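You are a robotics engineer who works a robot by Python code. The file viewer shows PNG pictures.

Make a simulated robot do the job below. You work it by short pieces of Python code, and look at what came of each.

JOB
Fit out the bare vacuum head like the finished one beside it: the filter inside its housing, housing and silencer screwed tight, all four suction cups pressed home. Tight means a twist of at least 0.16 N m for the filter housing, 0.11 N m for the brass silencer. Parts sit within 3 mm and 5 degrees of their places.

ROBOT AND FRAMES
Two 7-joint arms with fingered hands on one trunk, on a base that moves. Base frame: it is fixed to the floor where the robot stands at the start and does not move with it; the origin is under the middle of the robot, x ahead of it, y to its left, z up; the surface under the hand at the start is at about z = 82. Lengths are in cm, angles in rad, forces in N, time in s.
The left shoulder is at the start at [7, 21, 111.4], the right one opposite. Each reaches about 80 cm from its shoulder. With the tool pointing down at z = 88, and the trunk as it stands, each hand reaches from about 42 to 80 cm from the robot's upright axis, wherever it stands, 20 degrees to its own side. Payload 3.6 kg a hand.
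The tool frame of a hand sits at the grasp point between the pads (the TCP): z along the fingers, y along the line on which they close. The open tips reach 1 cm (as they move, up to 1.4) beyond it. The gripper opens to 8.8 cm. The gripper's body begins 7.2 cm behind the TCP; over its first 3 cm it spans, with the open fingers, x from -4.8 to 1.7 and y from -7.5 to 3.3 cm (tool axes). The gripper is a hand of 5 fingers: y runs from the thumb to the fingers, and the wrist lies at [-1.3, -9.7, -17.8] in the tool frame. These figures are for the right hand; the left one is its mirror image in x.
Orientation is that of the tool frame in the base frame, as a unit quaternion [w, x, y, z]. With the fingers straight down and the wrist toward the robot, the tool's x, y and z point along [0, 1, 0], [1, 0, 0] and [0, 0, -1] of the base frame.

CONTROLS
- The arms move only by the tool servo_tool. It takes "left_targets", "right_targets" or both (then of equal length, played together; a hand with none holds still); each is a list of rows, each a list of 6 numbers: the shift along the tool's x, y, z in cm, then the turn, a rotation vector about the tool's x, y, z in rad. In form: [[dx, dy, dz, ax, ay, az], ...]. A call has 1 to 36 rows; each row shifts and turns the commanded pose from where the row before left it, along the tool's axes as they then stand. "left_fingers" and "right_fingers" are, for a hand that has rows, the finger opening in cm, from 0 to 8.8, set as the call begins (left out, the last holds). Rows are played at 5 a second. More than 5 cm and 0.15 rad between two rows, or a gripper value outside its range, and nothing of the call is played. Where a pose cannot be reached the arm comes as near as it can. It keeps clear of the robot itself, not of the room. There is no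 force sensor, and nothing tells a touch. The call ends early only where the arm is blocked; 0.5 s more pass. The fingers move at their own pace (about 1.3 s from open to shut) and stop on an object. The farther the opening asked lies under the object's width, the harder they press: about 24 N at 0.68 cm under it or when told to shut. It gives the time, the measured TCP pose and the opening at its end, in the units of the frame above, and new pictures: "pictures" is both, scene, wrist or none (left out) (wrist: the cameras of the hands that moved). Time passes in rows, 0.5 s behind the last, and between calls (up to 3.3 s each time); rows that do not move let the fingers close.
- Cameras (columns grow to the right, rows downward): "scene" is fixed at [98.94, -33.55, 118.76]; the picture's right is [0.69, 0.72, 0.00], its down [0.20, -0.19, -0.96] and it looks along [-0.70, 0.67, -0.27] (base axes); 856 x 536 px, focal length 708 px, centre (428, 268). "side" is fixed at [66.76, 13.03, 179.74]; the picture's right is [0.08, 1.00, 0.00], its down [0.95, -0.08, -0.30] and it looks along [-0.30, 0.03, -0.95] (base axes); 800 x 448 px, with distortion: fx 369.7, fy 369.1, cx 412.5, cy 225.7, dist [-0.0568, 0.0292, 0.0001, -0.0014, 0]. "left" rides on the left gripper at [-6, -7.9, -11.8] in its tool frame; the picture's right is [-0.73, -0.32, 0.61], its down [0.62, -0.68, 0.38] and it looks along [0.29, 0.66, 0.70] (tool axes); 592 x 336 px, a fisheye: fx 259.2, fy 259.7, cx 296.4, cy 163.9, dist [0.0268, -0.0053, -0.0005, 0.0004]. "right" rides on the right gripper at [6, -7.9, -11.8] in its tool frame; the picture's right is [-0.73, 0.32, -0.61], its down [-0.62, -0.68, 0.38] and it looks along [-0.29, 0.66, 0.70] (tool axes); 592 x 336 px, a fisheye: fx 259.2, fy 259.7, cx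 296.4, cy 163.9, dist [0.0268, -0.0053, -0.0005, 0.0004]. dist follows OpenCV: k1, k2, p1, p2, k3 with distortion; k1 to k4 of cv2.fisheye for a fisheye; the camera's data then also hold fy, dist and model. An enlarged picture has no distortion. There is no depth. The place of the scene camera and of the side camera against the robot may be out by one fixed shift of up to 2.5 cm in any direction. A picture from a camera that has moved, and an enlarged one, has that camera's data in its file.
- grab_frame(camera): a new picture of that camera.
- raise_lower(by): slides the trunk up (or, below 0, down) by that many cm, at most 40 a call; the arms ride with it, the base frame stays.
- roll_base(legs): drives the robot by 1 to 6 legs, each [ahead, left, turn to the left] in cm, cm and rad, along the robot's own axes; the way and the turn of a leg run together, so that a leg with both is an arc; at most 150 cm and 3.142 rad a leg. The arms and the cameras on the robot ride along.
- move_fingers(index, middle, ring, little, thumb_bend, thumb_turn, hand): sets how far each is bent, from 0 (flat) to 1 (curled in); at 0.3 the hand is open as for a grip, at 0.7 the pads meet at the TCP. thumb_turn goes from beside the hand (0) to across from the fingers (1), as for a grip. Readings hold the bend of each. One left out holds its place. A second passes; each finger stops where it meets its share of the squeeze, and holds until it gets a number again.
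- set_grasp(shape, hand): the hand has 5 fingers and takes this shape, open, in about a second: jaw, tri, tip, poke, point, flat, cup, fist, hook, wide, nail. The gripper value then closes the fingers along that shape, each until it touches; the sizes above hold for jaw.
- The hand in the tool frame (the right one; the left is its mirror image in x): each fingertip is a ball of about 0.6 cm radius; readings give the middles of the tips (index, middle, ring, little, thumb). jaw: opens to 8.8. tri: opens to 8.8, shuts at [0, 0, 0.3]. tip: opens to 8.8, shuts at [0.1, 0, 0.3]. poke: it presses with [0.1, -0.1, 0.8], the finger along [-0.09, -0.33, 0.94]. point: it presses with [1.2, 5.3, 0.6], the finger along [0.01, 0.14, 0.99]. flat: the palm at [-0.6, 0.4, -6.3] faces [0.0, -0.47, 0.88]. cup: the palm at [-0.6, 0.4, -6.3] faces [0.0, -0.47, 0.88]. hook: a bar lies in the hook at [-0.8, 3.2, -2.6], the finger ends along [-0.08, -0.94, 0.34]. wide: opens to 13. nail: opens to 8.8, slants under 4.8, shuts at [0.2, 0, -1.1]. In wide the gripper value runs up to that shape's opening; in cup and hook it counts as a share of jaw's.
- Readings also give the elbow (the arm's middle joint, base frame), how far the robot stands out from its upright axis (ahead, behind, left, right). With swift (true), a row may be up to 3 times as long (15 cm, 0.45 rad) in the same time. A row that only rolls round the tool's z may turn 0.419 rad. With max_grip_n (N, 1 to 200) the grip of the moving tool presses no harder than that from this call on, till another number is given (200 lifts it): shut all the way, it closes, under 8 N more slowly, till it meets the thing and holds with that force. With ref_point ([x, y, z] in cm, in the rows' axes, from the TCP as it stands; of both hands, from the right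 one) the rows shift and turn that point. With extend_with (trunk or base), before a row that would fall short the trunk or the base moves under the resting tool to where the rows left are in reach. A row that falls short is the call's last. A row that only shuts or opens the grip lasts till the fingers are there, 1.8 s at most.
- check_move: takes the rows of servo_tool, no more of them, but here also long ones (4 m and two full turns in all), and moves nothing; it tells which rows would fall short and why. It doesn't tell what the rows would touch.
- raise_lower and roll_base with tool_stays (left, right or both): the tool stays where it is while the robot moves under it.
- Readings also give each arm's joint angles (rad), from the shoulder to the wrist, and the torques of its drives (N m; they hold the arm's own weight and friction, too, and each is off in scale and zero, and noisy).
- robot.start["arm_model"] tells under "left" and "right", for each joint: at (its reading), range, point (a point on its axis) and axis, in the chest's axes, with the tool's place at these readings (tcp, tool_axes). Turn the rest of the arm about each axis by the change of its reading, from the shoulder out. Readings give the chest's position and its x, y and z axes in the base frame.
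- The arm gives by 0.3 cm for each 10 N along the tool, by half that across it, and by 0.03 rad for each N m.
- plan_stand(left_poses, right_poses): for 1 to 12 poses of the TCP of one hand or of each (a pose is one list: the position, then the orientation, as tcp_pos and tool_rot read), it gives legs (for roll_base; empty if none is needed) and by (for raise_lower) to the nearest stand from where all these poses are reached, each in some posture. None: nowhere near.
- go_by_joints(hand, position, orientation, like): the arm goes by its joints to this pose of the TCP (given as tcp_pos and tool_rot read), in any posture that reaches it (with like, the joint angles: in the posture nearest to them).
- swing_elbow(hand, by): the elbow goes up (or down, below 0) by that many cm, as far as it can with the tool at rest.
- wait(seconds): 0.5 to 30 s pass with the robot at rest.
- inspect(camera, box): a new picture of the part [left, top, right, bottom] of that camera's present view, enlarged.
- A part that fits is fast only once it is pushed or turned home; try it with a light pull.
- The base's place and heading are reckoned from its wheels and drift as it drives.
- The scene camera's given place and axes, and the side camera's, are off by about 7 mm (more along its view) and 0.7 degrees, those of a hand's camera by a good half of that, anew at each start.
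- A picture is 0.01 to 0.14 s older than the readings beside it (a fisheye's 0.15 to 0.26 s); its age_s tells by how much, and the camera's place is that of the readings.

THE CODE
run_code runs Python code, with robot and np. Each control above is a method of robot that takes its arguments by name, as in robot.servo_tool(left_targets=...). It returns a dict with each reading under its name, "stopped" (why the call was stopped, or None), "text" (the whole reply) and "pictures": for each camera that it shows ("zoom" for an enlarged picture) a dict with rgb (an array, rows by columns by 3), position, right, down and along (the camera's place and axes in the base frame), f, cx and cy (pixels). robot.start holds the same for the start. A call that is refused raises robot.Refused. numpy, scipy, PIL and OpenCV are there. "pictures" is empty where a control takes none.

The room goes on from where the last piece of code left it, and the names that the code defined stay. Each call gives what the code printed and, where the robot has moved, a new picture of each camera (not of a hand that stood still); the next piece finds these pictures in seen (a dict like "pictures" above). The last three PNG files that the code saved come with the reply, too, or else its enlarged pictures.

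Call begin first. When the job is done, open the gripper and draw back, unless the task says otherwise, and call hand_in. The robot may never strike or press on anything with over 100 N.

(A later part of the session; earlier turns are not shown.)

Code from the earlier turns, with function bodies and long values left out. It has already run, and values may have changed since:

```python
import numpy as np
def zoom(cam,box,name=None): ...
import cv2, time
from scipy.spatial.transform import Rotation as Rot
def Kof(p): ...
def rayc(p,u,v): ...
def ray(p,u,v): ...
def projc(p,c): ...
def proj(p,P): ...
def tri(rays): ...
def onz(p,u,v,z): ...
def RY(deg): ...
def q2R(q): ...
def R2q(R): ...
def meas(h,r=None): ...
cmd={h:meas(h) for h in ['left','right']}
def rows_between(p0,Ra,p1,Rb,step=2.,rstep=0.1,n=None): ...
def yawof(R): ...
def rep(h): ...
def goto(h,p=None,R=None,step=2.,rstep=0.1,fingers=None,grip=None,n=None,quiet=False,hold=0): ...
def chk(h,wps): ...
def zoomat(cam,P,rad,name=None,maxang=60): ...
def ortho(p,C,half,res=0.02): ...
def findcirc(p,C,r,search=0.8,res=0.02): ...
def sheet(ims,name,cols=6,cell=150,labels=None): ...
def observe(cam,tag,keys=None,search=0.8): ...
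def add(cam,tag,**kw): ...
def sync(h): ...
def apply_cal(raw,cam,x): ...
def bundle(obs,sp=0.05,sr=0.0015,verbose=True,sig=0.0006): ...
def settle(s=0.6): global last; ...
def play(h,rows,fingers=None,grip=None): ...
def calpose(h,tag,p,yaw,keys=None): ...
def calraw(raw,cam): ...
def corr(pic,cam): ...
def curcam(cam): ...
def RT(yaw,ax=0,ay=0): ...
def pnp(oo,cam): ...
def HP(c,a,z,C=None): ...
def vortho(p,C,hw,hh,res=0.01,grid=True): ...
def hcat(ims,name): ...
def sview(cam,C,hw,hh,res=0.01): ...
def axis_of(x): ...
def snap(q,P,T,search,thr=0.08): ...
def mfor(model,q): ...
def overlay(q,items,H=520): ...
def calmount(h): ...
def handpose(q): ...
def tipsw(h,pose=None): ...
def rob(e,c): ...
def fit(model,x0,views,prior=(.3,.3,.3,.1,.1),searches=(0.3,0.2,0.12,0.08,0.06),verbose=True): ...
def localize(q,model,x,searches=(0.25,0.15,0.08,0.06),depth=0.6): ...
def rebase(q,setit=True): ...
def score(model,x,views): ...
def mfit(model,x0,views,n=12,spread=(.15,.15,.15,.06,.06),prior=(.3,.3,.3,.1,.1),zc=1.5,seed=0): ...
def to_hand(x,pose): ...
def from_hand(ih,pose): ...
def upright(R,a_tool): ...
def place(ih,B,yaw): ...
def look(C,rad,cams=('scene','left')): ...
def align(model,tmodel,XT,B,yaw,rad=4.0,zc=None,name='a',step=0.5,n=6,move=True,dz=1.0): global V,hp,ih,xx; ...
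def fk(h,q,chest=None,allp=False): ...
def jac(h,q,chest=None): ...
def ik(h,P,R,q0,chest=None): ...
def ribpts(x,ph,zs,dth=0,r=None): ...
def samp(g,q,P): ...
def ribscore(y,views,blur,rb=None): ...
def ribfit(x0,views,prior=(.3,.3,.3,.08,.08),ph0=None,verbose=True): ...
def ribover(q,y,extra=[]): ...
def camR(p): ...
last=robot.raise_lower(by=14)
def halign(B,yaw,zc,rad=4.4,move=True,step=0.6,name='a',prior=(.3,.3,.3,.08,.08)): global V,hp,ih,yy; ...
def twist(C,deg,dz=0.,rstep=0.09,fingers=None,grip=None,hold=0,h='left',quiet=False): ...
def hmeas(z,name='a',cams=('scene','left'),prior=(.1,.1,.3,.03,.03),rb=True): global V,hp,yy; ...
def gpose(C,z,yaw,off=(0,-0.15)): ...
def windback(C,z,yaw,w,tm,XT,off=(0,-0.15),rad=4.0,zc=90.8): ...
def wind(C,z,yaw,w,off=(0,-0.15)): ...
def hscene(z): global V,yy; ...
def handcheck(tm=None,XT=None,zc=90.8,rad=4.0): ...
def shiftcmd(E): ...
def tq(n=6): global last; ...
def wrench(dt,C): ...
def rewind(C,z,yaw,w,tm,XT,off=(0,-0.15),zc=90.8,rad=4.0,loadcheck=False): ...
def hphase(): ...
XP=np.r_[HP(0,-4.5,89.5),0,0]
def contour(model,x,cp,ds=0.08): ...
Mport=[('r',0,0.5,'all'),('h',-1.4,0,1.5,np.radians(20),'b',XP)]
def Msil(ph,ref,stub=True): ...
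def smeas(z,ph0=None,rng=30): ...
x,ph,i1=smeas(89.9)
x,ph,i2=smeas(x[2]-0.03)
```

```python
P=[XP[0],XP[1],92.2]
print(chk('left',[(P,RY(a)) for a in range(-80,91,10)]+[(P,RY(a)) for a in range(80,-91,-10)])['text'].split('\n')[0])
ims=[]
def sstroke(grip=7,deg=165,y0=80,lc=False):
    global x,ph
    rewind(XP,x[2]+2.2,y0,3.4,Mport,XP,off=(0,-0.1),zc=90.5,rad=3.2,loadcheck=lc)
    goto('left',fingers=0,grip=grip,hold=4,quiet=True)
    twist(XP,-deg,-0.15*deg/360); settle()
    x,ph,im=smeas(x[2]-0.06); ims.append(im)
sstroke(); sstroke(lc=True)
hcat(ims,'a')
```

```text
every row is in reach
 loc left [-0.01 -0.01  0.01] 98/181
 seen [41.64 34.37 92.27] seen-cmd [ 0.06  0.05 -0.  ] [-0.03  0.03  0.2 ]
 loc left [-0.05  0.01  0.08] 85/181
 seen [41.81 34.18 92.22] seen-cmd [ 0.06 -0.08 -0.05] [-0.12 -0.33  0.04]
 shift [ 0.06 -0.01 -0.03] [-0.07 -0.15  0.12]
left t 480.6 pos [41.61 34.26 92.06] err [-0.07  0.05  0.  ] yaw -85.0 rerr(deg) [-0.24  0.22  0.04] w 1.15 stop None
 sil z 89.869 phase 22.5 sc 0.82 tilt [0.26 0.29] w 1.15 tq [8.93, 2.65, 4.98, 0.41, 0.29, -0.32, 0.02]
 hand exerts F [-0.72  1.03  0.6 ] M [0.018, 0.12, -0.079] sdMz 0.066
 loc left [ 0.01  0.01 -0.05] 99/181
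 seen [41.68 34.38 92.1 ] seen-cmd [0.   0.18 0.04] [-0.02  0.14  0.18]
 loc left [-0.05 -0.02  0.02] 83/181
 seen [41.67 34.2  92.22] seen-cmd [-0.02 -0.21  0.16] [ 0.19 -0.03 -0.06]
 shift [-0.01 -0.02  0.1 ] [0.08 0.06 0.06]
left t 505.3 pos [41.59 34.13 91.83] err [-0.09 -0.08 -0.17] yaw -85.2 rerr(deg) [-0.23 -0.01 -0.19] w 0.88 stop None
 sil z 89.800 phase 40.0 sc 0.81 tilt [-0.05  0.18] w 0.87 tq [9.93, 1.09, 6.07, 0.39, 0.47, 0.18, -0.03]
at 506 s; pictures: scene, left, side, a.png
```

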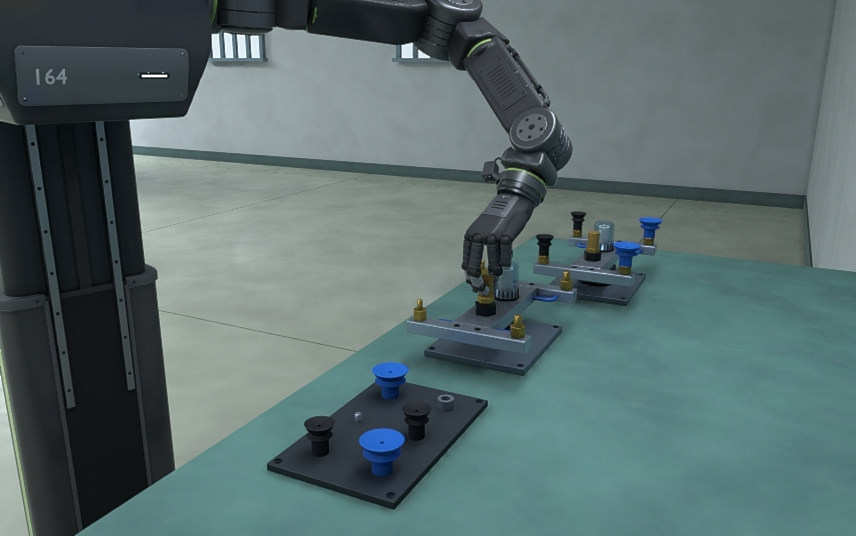

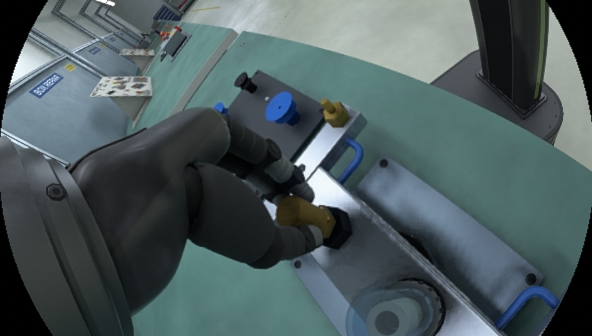

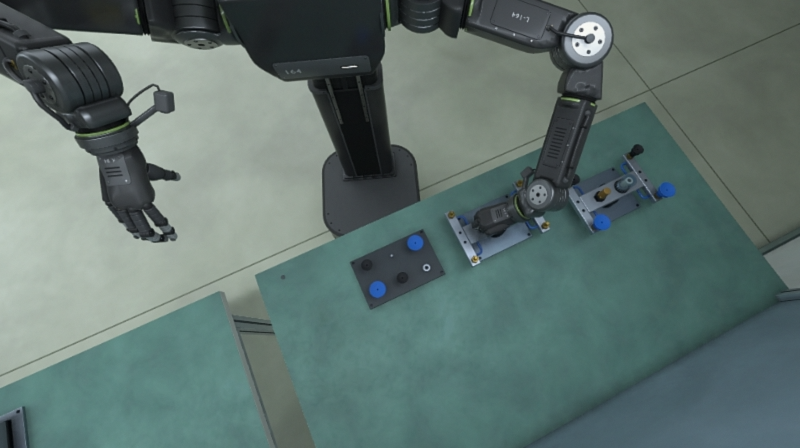

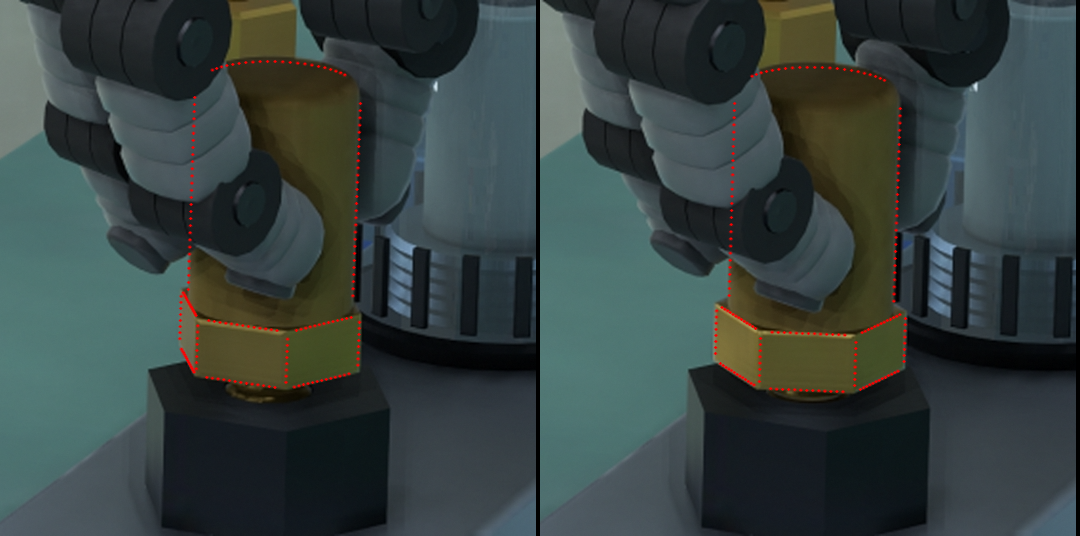

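```python
ims=[]
for i in range(4):
    sstroke()
    if x[2]<89.53: break
hcat(ims[-3:],'a')
```

```text
loc left [-0.06 -0.02 -0.  ] 63/181
 seen [41.77 34.21 92.05] seen-cmd [ 0.09 -0.    0.05] [-0.08 -0.09 -0.18]
 loc left [0.04 0.06 0.07] 82/181
 seen [41.74 34.23 92.01] seen-cmd [ 0.05 -0.18  0.  ] [-0.04 -0.12 -0.08]
 shift [ 0.07 -0.09  0.03] [-0.06 -0.11 -0.13]
left t 524.8 pos [41.55 34.4  91.98] err [-0.13  0.19  0.05] yaw -85.1 rerr(deg) [-0.24  0.22 -0.07] w 1.11 stop None
 sil z 89.735 phase 1.0 sc 0.76 tilt [-0.04 -0.14] w 1.16 tq [9.43, 0.84, 5.99, 1.3, 0.75, 0.08, 0.0]
 loc left [-0.    0.04 -0.  ] 98/181
 seen [41.69 34.21 91.98] seen-cmd [0.01 0.   0.05] [-0.26  0.09 -0.1 ]
 loc left [-0.02 -0.1  -0.02] 88/181
 seen [41.64 34.25 91.93] seen-cmd [-0.04 -0.15  0.  ] [-0.04  0.1  -0.05]
 shift [-0.01 -0.07  0.03] [-0.15  0.1  -0.07]
left t 543.5 pos [41.47 34.29 91.83] err [-0.21  0.08 -0.04] yaw -85.2 rerr(deg) [-0.23 -0.01 -0.19] w 0.95 stop None
 sil z 89.663 phase 19.0 sc 0.84 tilt [0.16 0.23] w 0.91 tq [9.07, 0.16, 5.66, 1.68, 0.82, -0.14, -0.01]
 loc left [-0.02  0.03 -0.01] 101/181
 seen [41.69 34.26 91.91] seen-cmd [0.01 0.06 0.05] [-0.06  0.06 -0.17]
 loc left [-0.04 -0.06  0.02] 87/181
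 seen [41.66 34.19 91.94] seen-cmd [-0.03 -0.21  0.07] [ 0.15 -0.11 -0.01]
 shift [-0.01 -0.08  0.06] [ 0.05 -0.03 -0.09]
left t 561.0 pos [41.51 34.21 91.81] err [-0.17  0.    0.02] yaw -85.0 rerr(deg) [0.23 0.01 0.04] w 0.97 stop None
 sil z 89.599 phase 37.0 sc 0.82 tilt [-0.09  0.16] w 0.97 tq [10.62, -1.27, 6.24, -0.39, 0.36, 0.57, -0.11]
 loc left [-0.04 -0.03 -0.07] 101/181
 seen [41.74 34.27 91.93] seen-cmd [0.06 0.07 0.14] [ 0.24  0.14 -0.06]
 loc left [-0.12 -0.07 -0.08] 67/181
 seen [41.72 34.35 91.73] seen-cmd [ 0.03 -0.05 -0.07] [ 0.23 -0.19 -0.08]
 shift [0.05 0.01 0.04] [ 0.23 -0.02 -0.07]
left t 580.1 pos [41.37 34.31 91.75] err [-0.31  0.1   0.02] yaw -85.2 rerr(deg) [-0.45 -0.13 -0.19] w 1.17 stop None
 sil z 89.535 phase 0.0 sc 0.77 tilt [ 0.15 -0.15] w 1.17 tq [10.01, -1.9, 6.55, 1.19, 0.89, 0.2, -0.03]
at 581 s; pictures: scene, side, a.png
```

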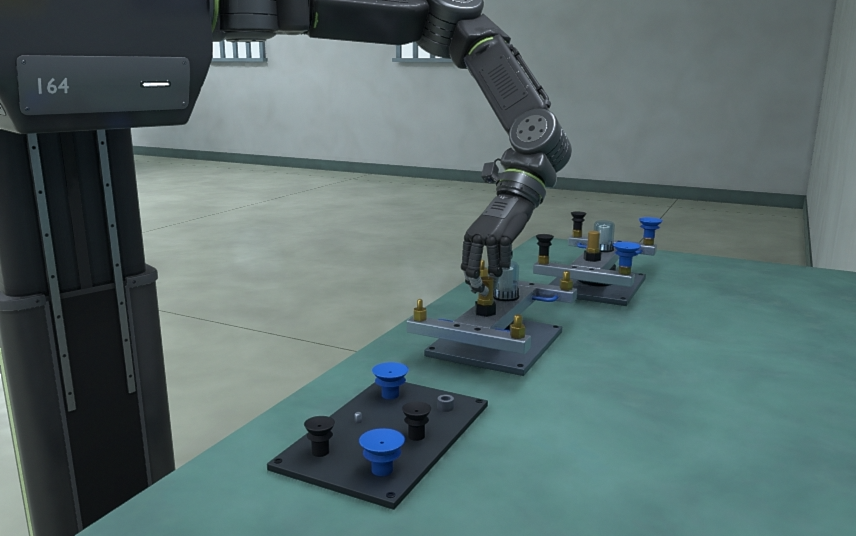

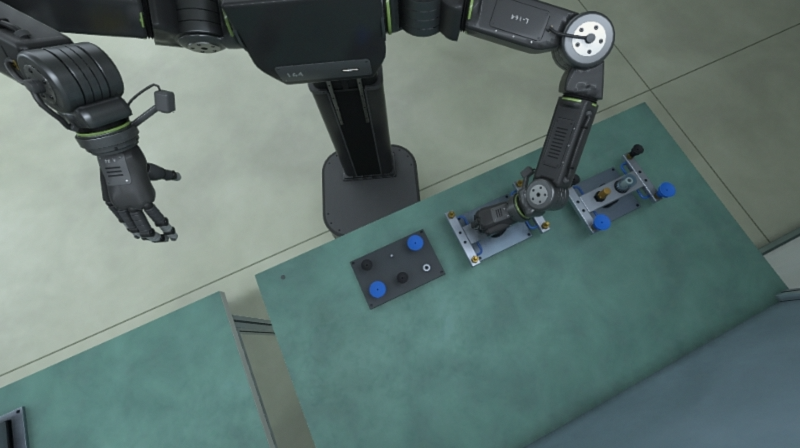

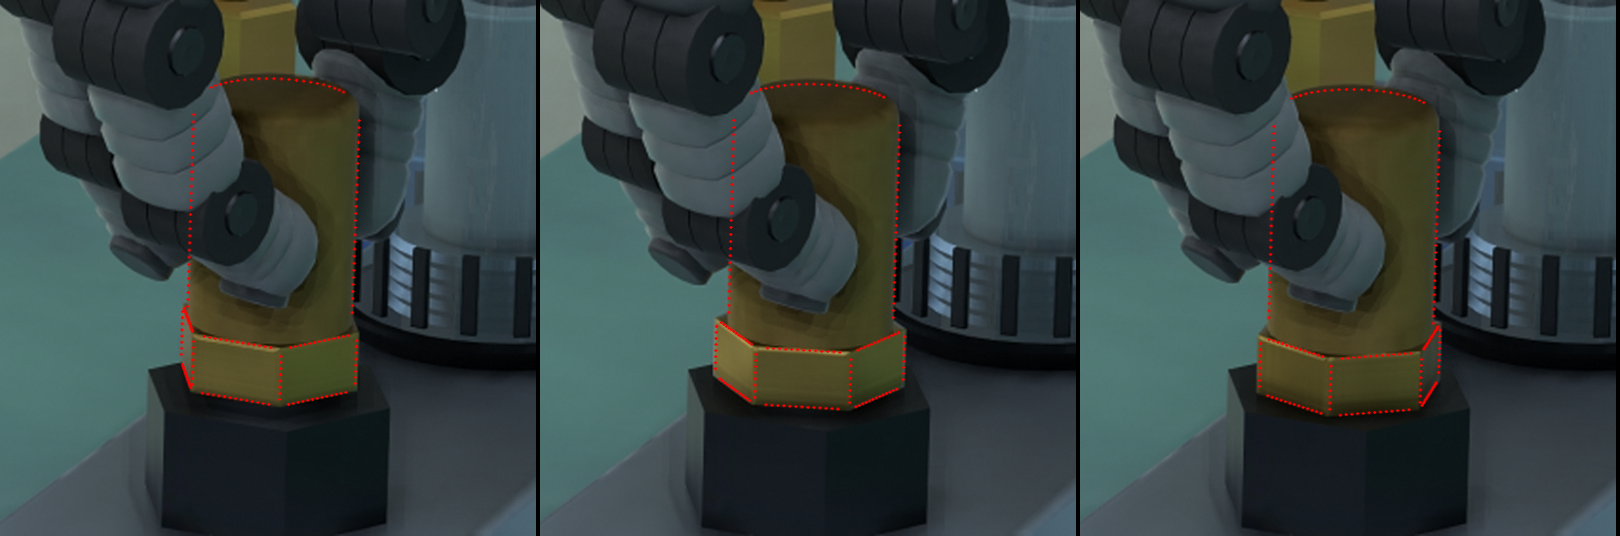

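```python
rewind(XP,91.65,75,3.4,Mport,XP,off=(0,-0.1),zc=90.5,rad=3.2)
goto('left',fingers=0,grip=12,hold=4,quiet=True); settle()
x,ph,im=smeas(89.52,ph,12); ims=[im]; still=0
for i in range(9):
    twist(XP,-15,-0.005,rstep=0.05,quiet=True); settle()
    p0=ph; x,ph,im=smeas(x[2],ph-8,14); d=(ph-p0+30)%60-30; print(i,'turned',d,last['left_fingertips'][:2],last['left_fingertips'][4])
    still=still+1 if abs(d)<2.1 else 0
    if still>=2: break
t1=tq(10)
goto('left',fingers=3.4,hold=3,quiet=True); settle()
wrench(t1-tq(10),[XP[0],XP[1],91.4]); x,ph,im=smeas(x[2],ph,12); hcat([ims[0],im],'a')
```

```text
loc left [-0.05  0.08 -0.07] 96/181
 seen [41.6  34.29 91.78] seen-cmd [-0.07  0.09  0.05] [-0.17 -0.17 -0.1 ]
 loc left [0.03 0.06 0.03] 92/181
 seen [41.61 34.17 91.87] seen-cmd [-0.08 -0.24  0.14] [-0.1   0.31 -0.14]
 shift [-0.08 -0.07  0.1 ] [-0.14  0.07 -0.12]
 sil z 89.526 phase 57.5 sc 0.79 tilt [ 0.14 -0.44] w 1.03 tq [11.11, -1.45, 4.48, 0.46, -0.31, -0.28, -0.01]
 sil z 89.526 phase 51.0 sc 0.84 tilt [ 0.28 -0.39] w 0.94 tq [10.41, -1.65, 4.64, 1.06, -0.32, 0.06, 0.0]
0 turned -6.5 [[-0.63, 0.98, 0.33], [0.72, 1.03, 0.37]] [0.01, -1.42, 0.31]
 sil z 89.530 phase 43.5 sc 0.84 tilt [ 0.3  -0.51] w 0.91 tq [9.73, -3.01, 5.17, 1.22, -0.47, 0.09, 0.0]
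1 turned -7.5 [[-0.63, 0.98, 0.33], [0.78, 0.94, 0.47]] [-0.14, -1.37, 0.39]
 sil z 89.522 phase 35.0 sc 0.85 tilt [-0.29  0.18] w 0.9 tq [8.41, -2.23, 4.19, 1.09, -0.33, -0.33, -0.14]
2 turned -8.5 [[-0.81, 0.97, 0.29], [0.78, 0.94, 0.47]] [-0.09, -1.32, 0.27]
 sil z 89.530 phase 34.5 sc 0.84 tilt [-0.08 -0.1 ] w 0.68 tq [7.64, -3.84, 5.26, 3.72, -0.08, 1.19, 0.13]
3 turned -0.5 [[-0.81, 0.97, 0.29], [0.82, 0.59, 0.38]] [0.95, -0.65, 0.02]
 sil z 89.507 phase 35.0 sc 0.83 tilt [-0.69  0.58] w 0.71 tq [6.73, -4.59, 5.66, 4.6, 0.13, 1.64, 0.2]
4 turned 0.5 [[-0.7, 1.19, 0.29], [0.81, 0.35, 0.17]] [0.71, -0.77, 0.01]
 hand exerts F [-0.18 -7.54  0.62] M [0.035, 0.127, -0.022] sdMz 0.066
 sil z 89.522 phase 34.5 sc 0.83 tilt [-0.3   0.13] w 3.49 tq [6.83, -3.04, 4.92, 1.36, -0.25, 0.1, -0.01]
at 616 s; pictures: scene, left, side, a.png
```

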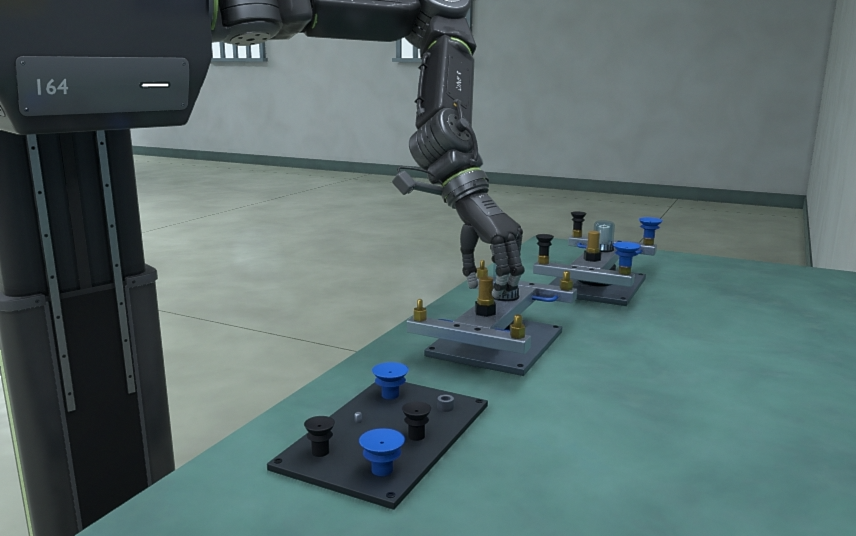

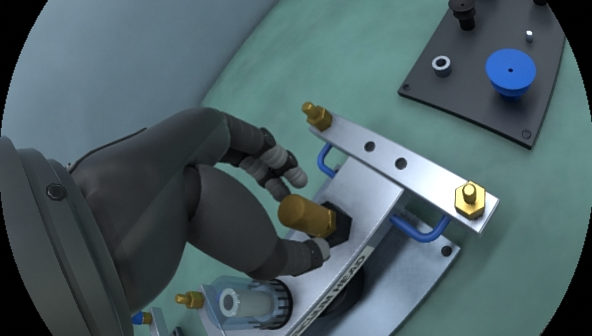

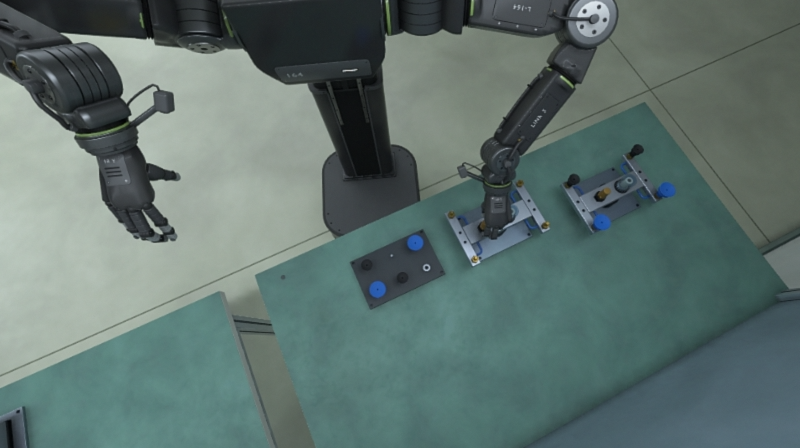

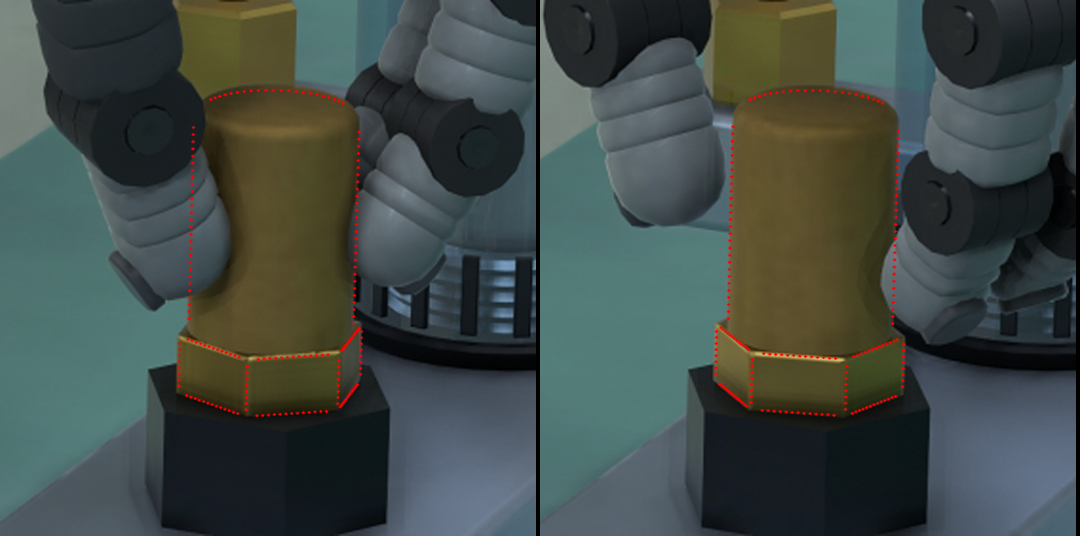

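```python
def center(C,z,yaw,off,tm,XT,zc=90.8,rad=3.2,n=2):
    for i in range(n):
        goto('left',*gpose(C,z,yaw,off),quiet=True); settle()
        e=handcheck(tm,XT,zc,rad); shiftcmd([e])
        if np.linalg.norm(e[0][:2])<0.06: return
    goto('left',*gpose(C,z,yaw,off),quiet=True)
def Mfix(ph): return Mport[1:]+[('s',0.8,3.1,0.94),('r',3.3,0.87,(120,240)),('h',0.02,0.7,1.08,np.radians(ph),'fv',XP)]
def tighten(deg,grip,yaw=25):
    global x,ph
    center(XP,91.5,yaw,(0,-0.1),Mfix(ph),XP)
    goto('left',fingers=0,grip=grip,hold=6,quiet=True)
    print(' closed',last['left_width'],last['left_fingertips'][:2],last['left_fingertips'][4])
    twist(XP,-deg,0,rstep=0.035,quiet=True); t1=tq(10)
    print(' end',last['left_width'],last['left_fingertips'][:2],last['left_fingertips'][4])
    goto('left',fingers=3.4,hold=3,quiet=True); settle()
    w=wrench(t1-tq(10),[XP[0],XP[1],91.3]); p0=ph; x,ph,im=smeas(89.52,ph-6,14); print('TURNED',(ph-p0+30)%60-30,'Mz %.2f'%w[5]); return im
ims=[tighten(15,20),tighten(22,20)]
hcat(ims,'a')
```

```text
loc left [-0.06  0.   -0.05] 224/330
 seen [41.64 34.44 91.46] seen-cmd [-0.11  0.09 -0.04] [-0.11  0.04 -0.03]
 shift [-0.11  0.09 -0.04] [-0.11  0.04 -0.03]
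 loc left [ 0.    0.06 -0.08] 194/330
 seen [41.81 34.38 91.53] seen-cmd [0.06 0.03 0.03] [-0.17 -0.04 -0.15]
 shift [0.06 0.03 0.03] [-0.17 -0.04 -0.15]
 closed 0.99 [[-0.84, 0.8, 0.3], [0.75, 0.93, 0.36]] [-0.03, -1.36, 0.27]
 end 0.81 [[-0.75, 0.67, 0.26], [1.03, 1.02, 0.36]] [0.13, -1.3, 0.24]
 hand exerts F [1.61 1.15 0.59] M [-0.0, -0.071, -0.08] sdMz 0.072
 sil z 89.525 phase 33.0 sc 0.86 tilt [-0.22  0.02] w 3.5 tq [7.08, -1.54, 4.78, 1.45, -0.29, 0.02, -0.04]
TURNED -1.5 Mz -0.08
 loc left [ 0.02 -0.03 -0.1 ] 212/330
 seen [41.75 34.38 91.49] seen-cmd [-0.01  0.03 -0.01] [0.44 0.08 0.18]
 shift [-0.01  0.03 -0.01] [0.44 0.08 0.18]
 closed 0.94 [[-0.69, 0.94, 0.32], [0.61, 0.94, 0.31]] [-0.11, -1.49, 0.18]
 end 0.53 [[-0.64, 0.85, 0.26], [0.55, 0.58, 0.25]] [0.76, 0.0, -0.25]
 hand exerts F [-0.27 -6.52  0.55] M [0.085, 0.123, -0.07] sdMz 0.063
 sil z 89.527 phase 27.5 sc 0.86 tilt [0.04 0.01] w 3.48 tq [6.8, -1.63, 4.98, 1.4, -0.29, 0.09, 0.0]
TURNED -5.5 Mz -0.07
at 658 s; pictures: scene, left, side, a.png
```

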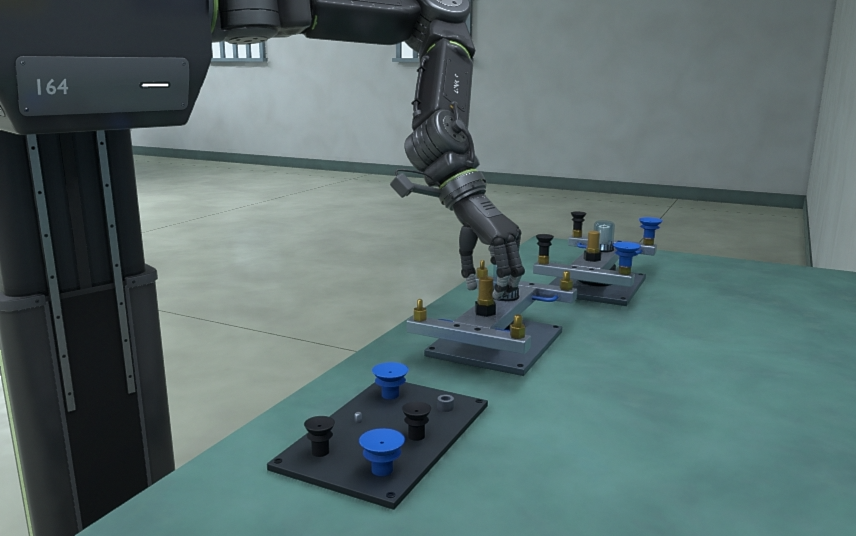

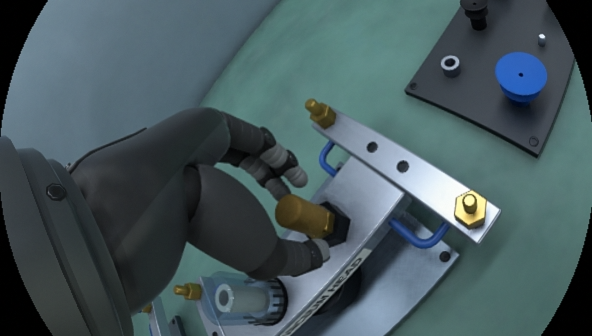

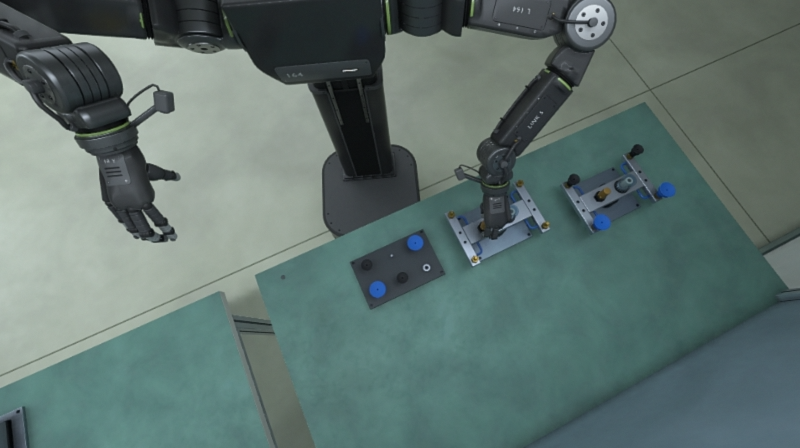

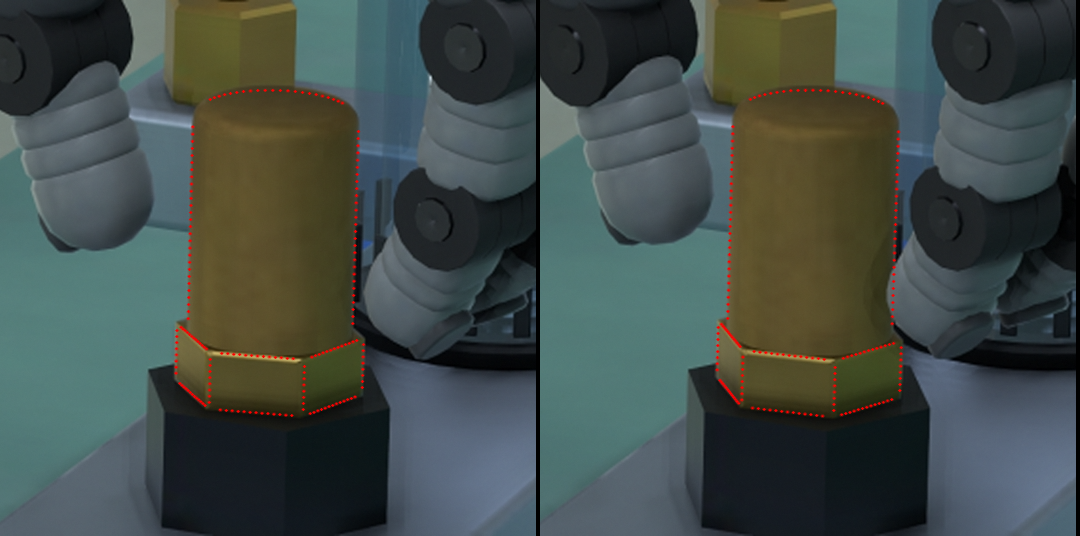

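```python
def tips(): return np.round(np.array(last['left_fingertips'])[[0,1,4]],2).tolist()
def tighten2(steps,grip,yaw=50,ox=0.12,dx=-0.04,vis=True,z=91.5):
    global x,ph
    center(XP,z,yaw,(ox,-0.1),Mfix(ph),XP)
    goto('left',fingers=0,grip=grip,hold=5,quiet=True); print(' closed',last['left_width'],tips()); ims=[]; pstart=ph
    for d in steps:
        p0,Ra=cmd['left']; n=max(2,int(d/4)); rows=[];pp,Rp=p0,Ra; C=np.r_[XP[:2],p0[2]]
        for i in range(1,n+1):
            Q=Rot.from_euler('z',-d*i/n,degrees=True); R=Q*Ra; p=C+Q.apply(p0-C)+R.apply([dx*d/10*i/n,0,0]); rows+=rows_between(pp,Rp,p,R,n=1); pp,Rp=p,R
        play('left',rows); print(' step',d,last['left_width'],tips(),last['left_joint torques'])
        if vis:
            settle(0.5); q=zoomat('left',[XP[0],XP[1],91],3.0); localize(q,Mfix(ph),XP); hp=handpose(q); print('   cyl in tool',hp[1].inv().apply(XP[:3]-hp[0])[:2],'cmd',cmd['left'][1].inv().apply(XP[:3]-cmd['left'][0])[:2]); ims.append(cv2.resize(q['rgb'],(380,380)))
            x,ph,im=smeas(89.52,ph-4,10)
        if abs(last['left_fingertips'][4][0])>0.6: break
    t1=np.mean([last['left_joint torques'],tq(2),tq(2)],0)
    goto('left',fingers=3.4,hold=3,quiet=True); settle()
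    w=wrench(t1-tq(8),[XP[0],XP[1],91.3]); x,ph,im=smeas(89.52,ph-6,14); print('TURNED',(ph-pstart+30)%60-30,'Mz %.2f'%w[5]); return ims+[cv2.resize(im,(380,380))]
ims=tighten2([12,10,10,10],14)
hcat(ims,'a')
```

```text
loc left [ 0.11 -0.13 -0.11] 200/296
 seen [41.69 34.2  91.41] seen-cmd [-0.14 -0.1  -0.09] [-0.   -0.04 -0.02]
 shift [-0.14 -0.1  -0.09] [-0.   -0.04 -0.02]
 loc left [-0.04 -0.02 -0.03] 175/296
 seen [41.85 34.3  91.54] seen-cmd [ 0.02 -0.    0.04] [-0.03 -0.06 -0.08]
 shift [ 0.02 -0.    0.04] [-0.03 -0.06 -0.08]
 closed 1.18 [[-0.73, 0.73, 0.26], [0.87, 1.18, 0.32], [-0.04, -1.5, 0.16]]
 step 12 1.2 [[-0.68, 0.84, 0.28], [0.84, 1.05, 0.31], [-0.2, -1.48, 0.15]] [8.91, 1.55, 6.17, 0.86, -0.99, -0.28, -0.03]
 loc left [ 0.02 -0.01  0.01] 187/330
   cyl in tool [ 0.27 -0.1 ] cmd [ 0.19 -0.11]
 sil z 89.526 phase 27.5 sc 0.85 tilt [0.1  0.12] w 1.09 tq [8.97, 2.14, 5.53, 1.24, -0.92, -0.35, 0.03]
 step 10 1.05 [[-0.72, 0.78, 0.33], [0.84, 1.05, 0.31], [-0.33, -1.25, 0.23]] [7.34, 2.47, 5.07, 1.19, -0.62, -0.31, -0.08]
 loc left [-0.09  0.01 -0.03] 180/330
   cyl in tool [ 0.25 -0.07] cmd [ 0.23 -0.11]
 sil z 89.522 phase 27.5 sc 0.85 tilt [-0.    0.21] w 1.08 tq [7.85, 1.85, 5.01, 1.15, -0.52, -0.51, -0.13]
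 step 10 1.04 [[-0.7, 0.64, 0.22], [0.84, 1.05, 0.31], [-0.17, -1.31, 0.14]] [7.92, 3.61, 5.2, 0.37, -0.73, -0.73, -0.21]
 loc left [-0.06  0.01  0.07] 184/330
   cyl in tool [ 0.39 -0.14] cmd [ 0.27 -0.11]
 sil z 89.522 phase 27.0 sc 0.85 tilt [0.16 0.34] w 1.02 tq [7.79, 3.44, 5.0, -0.12, -0.74, -0.85, -0.19]
 step 10 1.02 [[-0.66, 0.5, 0.23], [0.88, 1.14, 0.21], [-0.31, -1.18, 0.24]] [8.08, 4.3, 5.35, -0.72, -0.7, -0.98, -0.26]
 loc left [ 0.    0.04 -0.02] 189/330
   cyl in tool [ 0.52 -0.06] cmd [ 0.31 -0.11]
 sil z 89.509 phase 27.5 sc 0.85 tilt [-0.29  0.53] w 0.95 tq [7.49, 3.88, 5.3, -0.37, -0.73, -1.04, -0.23]
 hand exerts F [-0.84  5.89  2.56] M [0.021, -0.082, -0.049] sdMz 0.056
 sil z 89.525 phase 27.5 sc 0.85 tilt [-0.09  0.07] w 3.57 tq [6.87, 1.5, 5.06, 1.61, -0.29, 0.1, -0.03]
TURNED 0.0 Mz -0.05
at 680 s; pictures: scene, left, side, a.png
```

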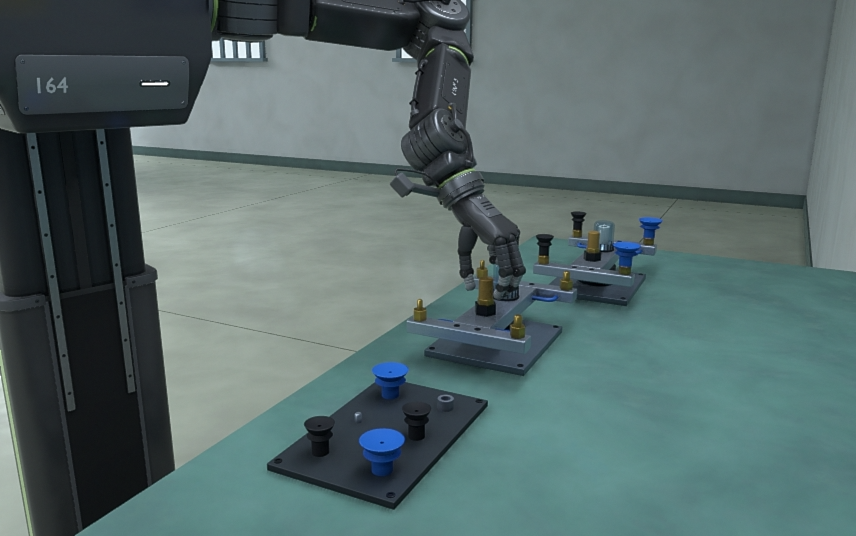

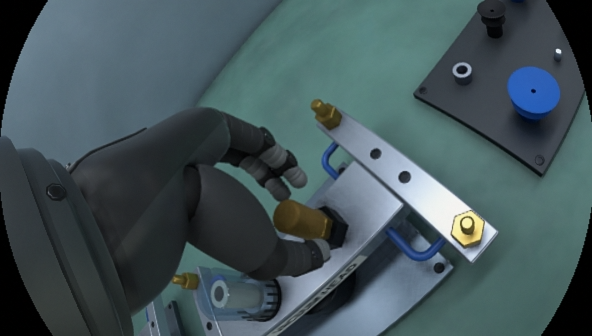

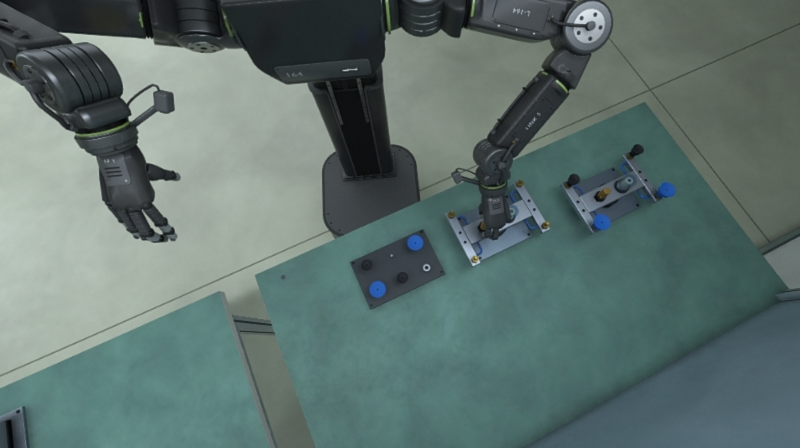

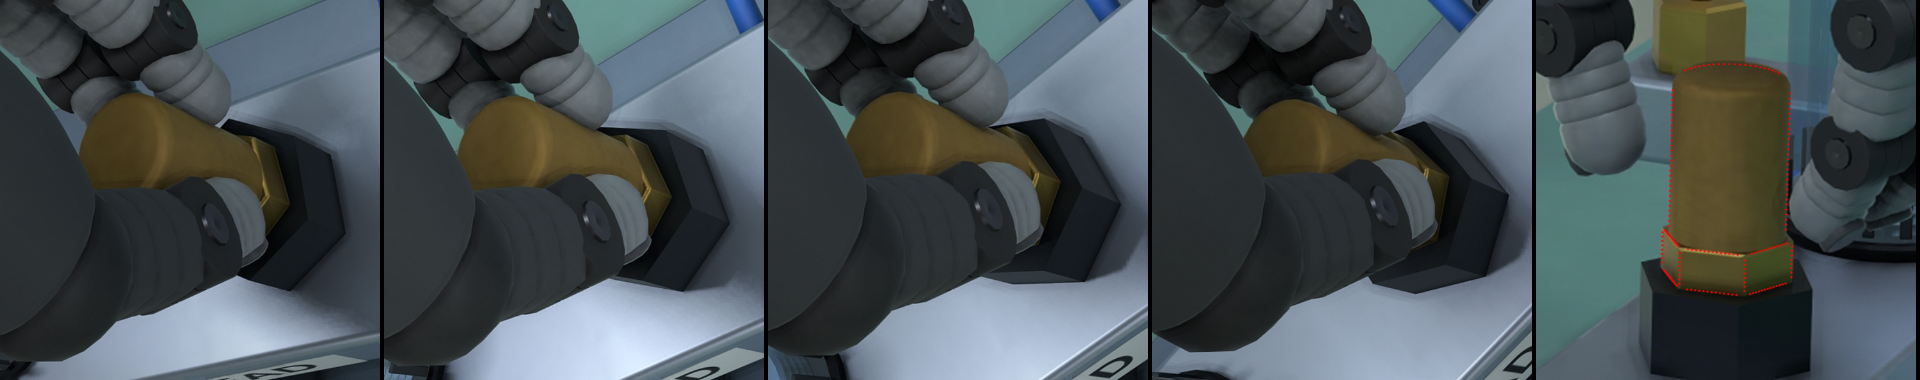

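```python
def tighten3(deg,w,grip=200,yaw=45,ox=0.03,rstep=0.12,z=91.5,nread=2):
    global x,ph
    center(XP,z,yaw,(ox,-0.1),Mfix(ph),XP)
    goto('left',fingers=w,grip=grip,hold=4,quiet=True); print(' closed',last['left_width'],tips(),last['left_joint torques']); pstart=ph
    twist(XP,-deg,0,rstep=rstep,quiet=True); T=[last['left_joint torques']]; print(' end',last['left_width'],tips(),T[0])
    for i in range(nread): T.append(tq(1).tolist()); print('    ',last['left_width'],tips(),T[-1])
    goto('left',fingers=3.4,hold=3,quiet=True); settle(); t0=tq(8)
    for t in T: wrench(np.array(t)-t0,[XP[0],XP[1],91.3])
    w_=wrench(np.mean(T,0)-t0,[XP[0],XP[1],91.3]); x,ph,im=smeas(89.52,ph-10,16); print('TURNED',(ph-pstart+30)%60-30,'Mz %.2f'%w_[5]); return im
ims=[tighten3(25,0.7),tighten3(35,0.7)]
hcat(ims,'a')
```

```text
loc left [ 0.01  0.   -0.1 ] 192/296
 seen [41.83 34.36 91.55] seen-cmd [0.08 0.01 0.05] [-0.12  0.37  0.23]
 shift [0.08 0.01 0.05] [-0.12  0.37  0.23]
 loc left [ 0.01  0.06 -0.03] 190/296
 seen [41.73 34.32 91.47] seen-cmd [-0.02 -0.03 -0.03] [-0.09 -0.31  0.24]
 shift [-0.02 -0.03 -0.03] [-0.09 -0.31  0.24]
 closed 1.36 [[-0.7, 1.05, 0.14], [0.93, 1.1, 0.23], [0.02, -1.2, 0.25]] [9.78, 2.32, 5.46, 0.15, -0.99, -0.83, 0.01]
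 end 1.26 [[-0.71, 1.12, 0.16], [0.75, 0.76, 0.22], [-0.57, -1.2, 0.21]] [8.82, -0.83, 6.94, 1.66, -1.21, 0.63, 0.12]
     1.33 [[-0.71, 1.12, 0.16], [0.84, 0.89, 0.14], [-0.57, -1.25, 0.21]] [9.68, -1.01, 7.04, 2.38, -0.97, 1.21, 0.07]
     1.32 [[-0.71, 1.26, 0.22], [0.84, 0.89, 0.14], [-0.57, -1.25, 0.21]] [9.09, -1.59, 7.03, 2.16, -1.09, 1.06, 0.15]
 hand exerts F [ 6.52 -4.03 -2.5 ] M [0.446, -0.275, 0.153] sdMz 0.064
 hand exerts F [ 6.11 -3.03  0.19] M [-0.289, 0.15, -0.313] sdMz 0.064
 hand exerts F [ 7.55 -5.2  -2.73] M [0.276, -0.061, 0.062] sdMz 0.064
 hand exerts F [ 6.73 -4.09 -1.68] M [0.144, -0.062, -0.033] sdMz 0.064
 sil z 89.523 phase 23.0 sc 0.85 tilt [-0.02  0.18] w 3.39 tq [6.98, 1.36, 4.92, 1.65, -0.32, -0.01, -0.03]
TURNED -4.5 Mz -0.03
 loc left [-0.08 -0.01 -0.07] 185/296
 seen [41.75 34.37 91.45] seen-cmd [-0.01  0.02 -0.05] [ 0.33  0.12 -0.33]
 shift [-0.01  0.02 -0.05] [ 0.33  0.12 -0.33]
 closed 1.39 [[-0.69, 1.09, 0.2], [0.65, 1.03, 0.15], [-0.19, -1.34, 0.17]] [10.38, 1.34, 6.35, -0.06, -1.27, -0.3, 0.07]
 end 1.33 [[-0.69, 1.09, 0.2], [0.91, 0.79, 0.12], [-0.7, -1.21, 0.17]] [10.06, 0.37, 8.43, 0.72, -1.54, 0.48, 0.05]
     1.25 [[-0.69, 1.09, 0.2], [0.87, 0.76, 0.17], [-0.61, -1.19, 0.14]] [10.09, -0.26, 8.36, 0.56, -1.52, 0.33, 0.03]
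     1.25 [[-0.69, 1.09, 0.2], [0.87, 0.76, 0.17], [-0.53, -1.2, 0.2]] [10.59, 0.11, 8.16, 0.65, -1.41, 0.52, -0.01]
 hand exerts F [6.03 0.69 2.45] M [-0.144, -0.408, -0.192] sdMz 0.057
 hand exerts F [ 8.   -0.93  1.04] M [0.272, -0.116, 0.048] sdMz 0.057
 hand exerts F [7.04 0.86 2.59] M [-0.216, 0.012, -0.283] sdMz 0.057
 hand exerts F [7.02 0.21 2.03] M [-0.029, -0.17, -0.142] sdMz 0.057
 sil z 89.524 phase 21.5 sc 0.86 tilt [0.09 0.09] w 3.52 tq [6.9, 0.92, 4.98, 1.7, -0.33, 0.06, 0.01]
TURNED -1.5 Mz -0.14
at 708 s; pictures: scene, side, a.png
```

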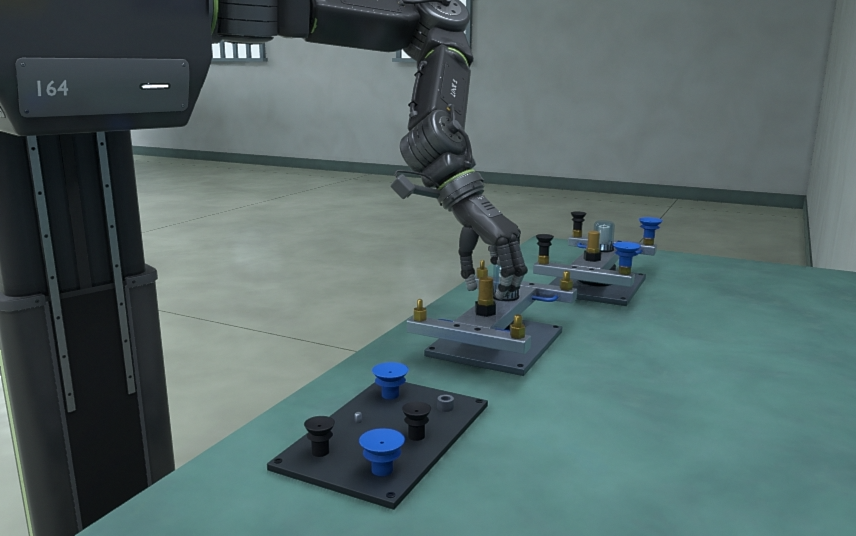

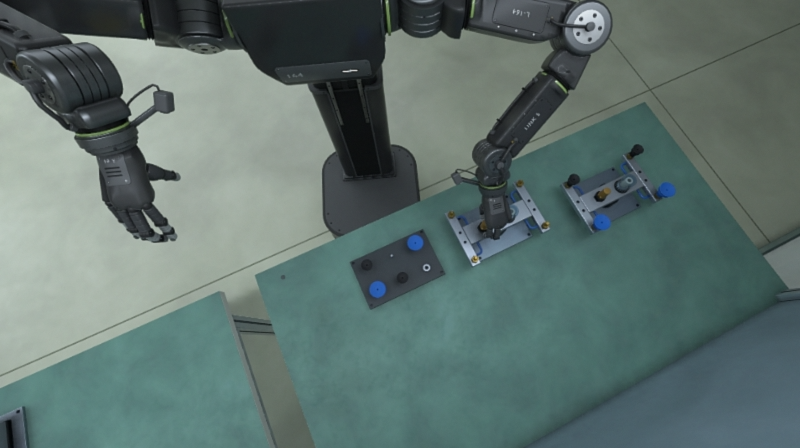

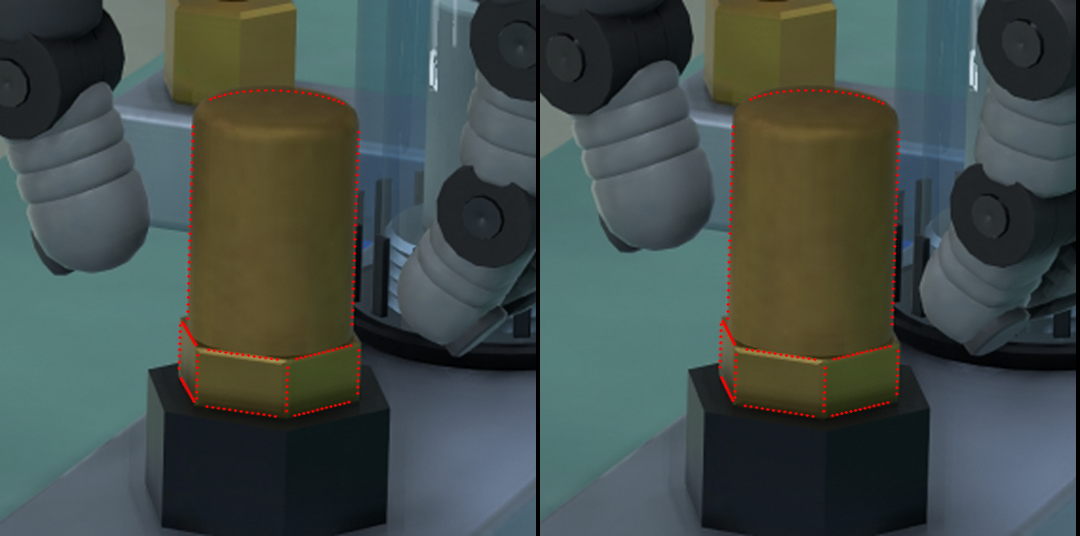

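```python
def tighten4(deg,w,grip=200,yaw=45,ox=-0.3,oy=0.1,rstep=0.12,z=91.5,nread=14):
    global x,ph
    center(XP,z,yaw,(ox,oy),Mfix(ph),XP)
    goto('left',fingers=w,grip=grip,hold=4,quiet=True); print(' closed',last['left_width'],tips(),last['left_joint torques']); pstart=ph
    twist(XP,-deg,0,rstep=rstep,quiet=True); print(' end',last['left_width'],tips())
    t1=tq(nread); print(' held',last['left_width'],tips(),t1)
    q=zoomat('left',[XP[0],XP[1],91],3.0); localize(q,Mfix(ph),XP); hp=handpose(q); print('   cyl in tool',hp[1].inv().apply(XP[:3]-hp[0])[:2])
    goto('left',fingers=3.4,hold=3,quiet=True); settle(); t0=tq(nread); print(' free',t0)
    w_=wrench(t1-t0,[XP[0],XP[1],91.3]); x,ph,im=smeas(89.52,ph-10,16); print('TURNED',(ph-pstart+30)%60-30,'Mz %.2f'%w_[5]); return [q['rgb'],im]
ims=tighten4(30,0.6)
hcat(ims,'a')
```

```text
loc left [-0.04  0.07 -0.02] 217/296
 seen [41.45 34.35 91.74] seen-cmd [ 0.07 -0.1   0.24] [-0.27 -0.2  -0.22]
 shift [ 0.07 -0.1   0.24] [-0.27 -0.2  -0.22]
 loc left [-0.09  0.04 -0.04] 196/296
 seen [41.4  34.58 91.35] seen-cmd [ 0.02  0.13 -0.15] [0.07 0.04 0.26]
 shift [ 0.02  0.13 -0.15] [0.07 0.04 0.26]
 closed 1.1 [[-0.8, 1.32, 0.39], [0.77, 0.76, 0.24], [0.0, -1.14, 0.13]] [9.28, -0.02, 5.59, 1.66, -0.54, 0.29, 0.0]
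 end 1.09 [[-0.68, 1.28, 0.37], [0.85, 0.55, 0.09], [-0.33, -1.23, 0.12]]
 held 0.66 [[-0.81, 1.15, 0.48], [0.7, 0.68, 0.26], [0.58, -0.84, 0.14]] [ 5.76 -0.49  4.31  4.05  0.24  1.    0.04]
 loc left [ 0.06  0.03 -0.05] 230/330
   cyl in tool [-0.46  0.01]
 free [ 6.75  1.53  5.01  1.69 -0.34  0.03 -0.01]
 hand exerts F [-1.18 -5.41 -1.22] M [0.037, 0.161, -0.018] sdMz 0.061
 sil z 89.524 phase 21.5 sc 0.87 tilt [0.07 0.13] w 3.57 tq [6.72, 1.53, 5.03, 1.71, -0.35, 0.04, -0.02]
TURNED 0.0 Mz -0.02
at 732 s; pictures: scene, left, side, a.png
```

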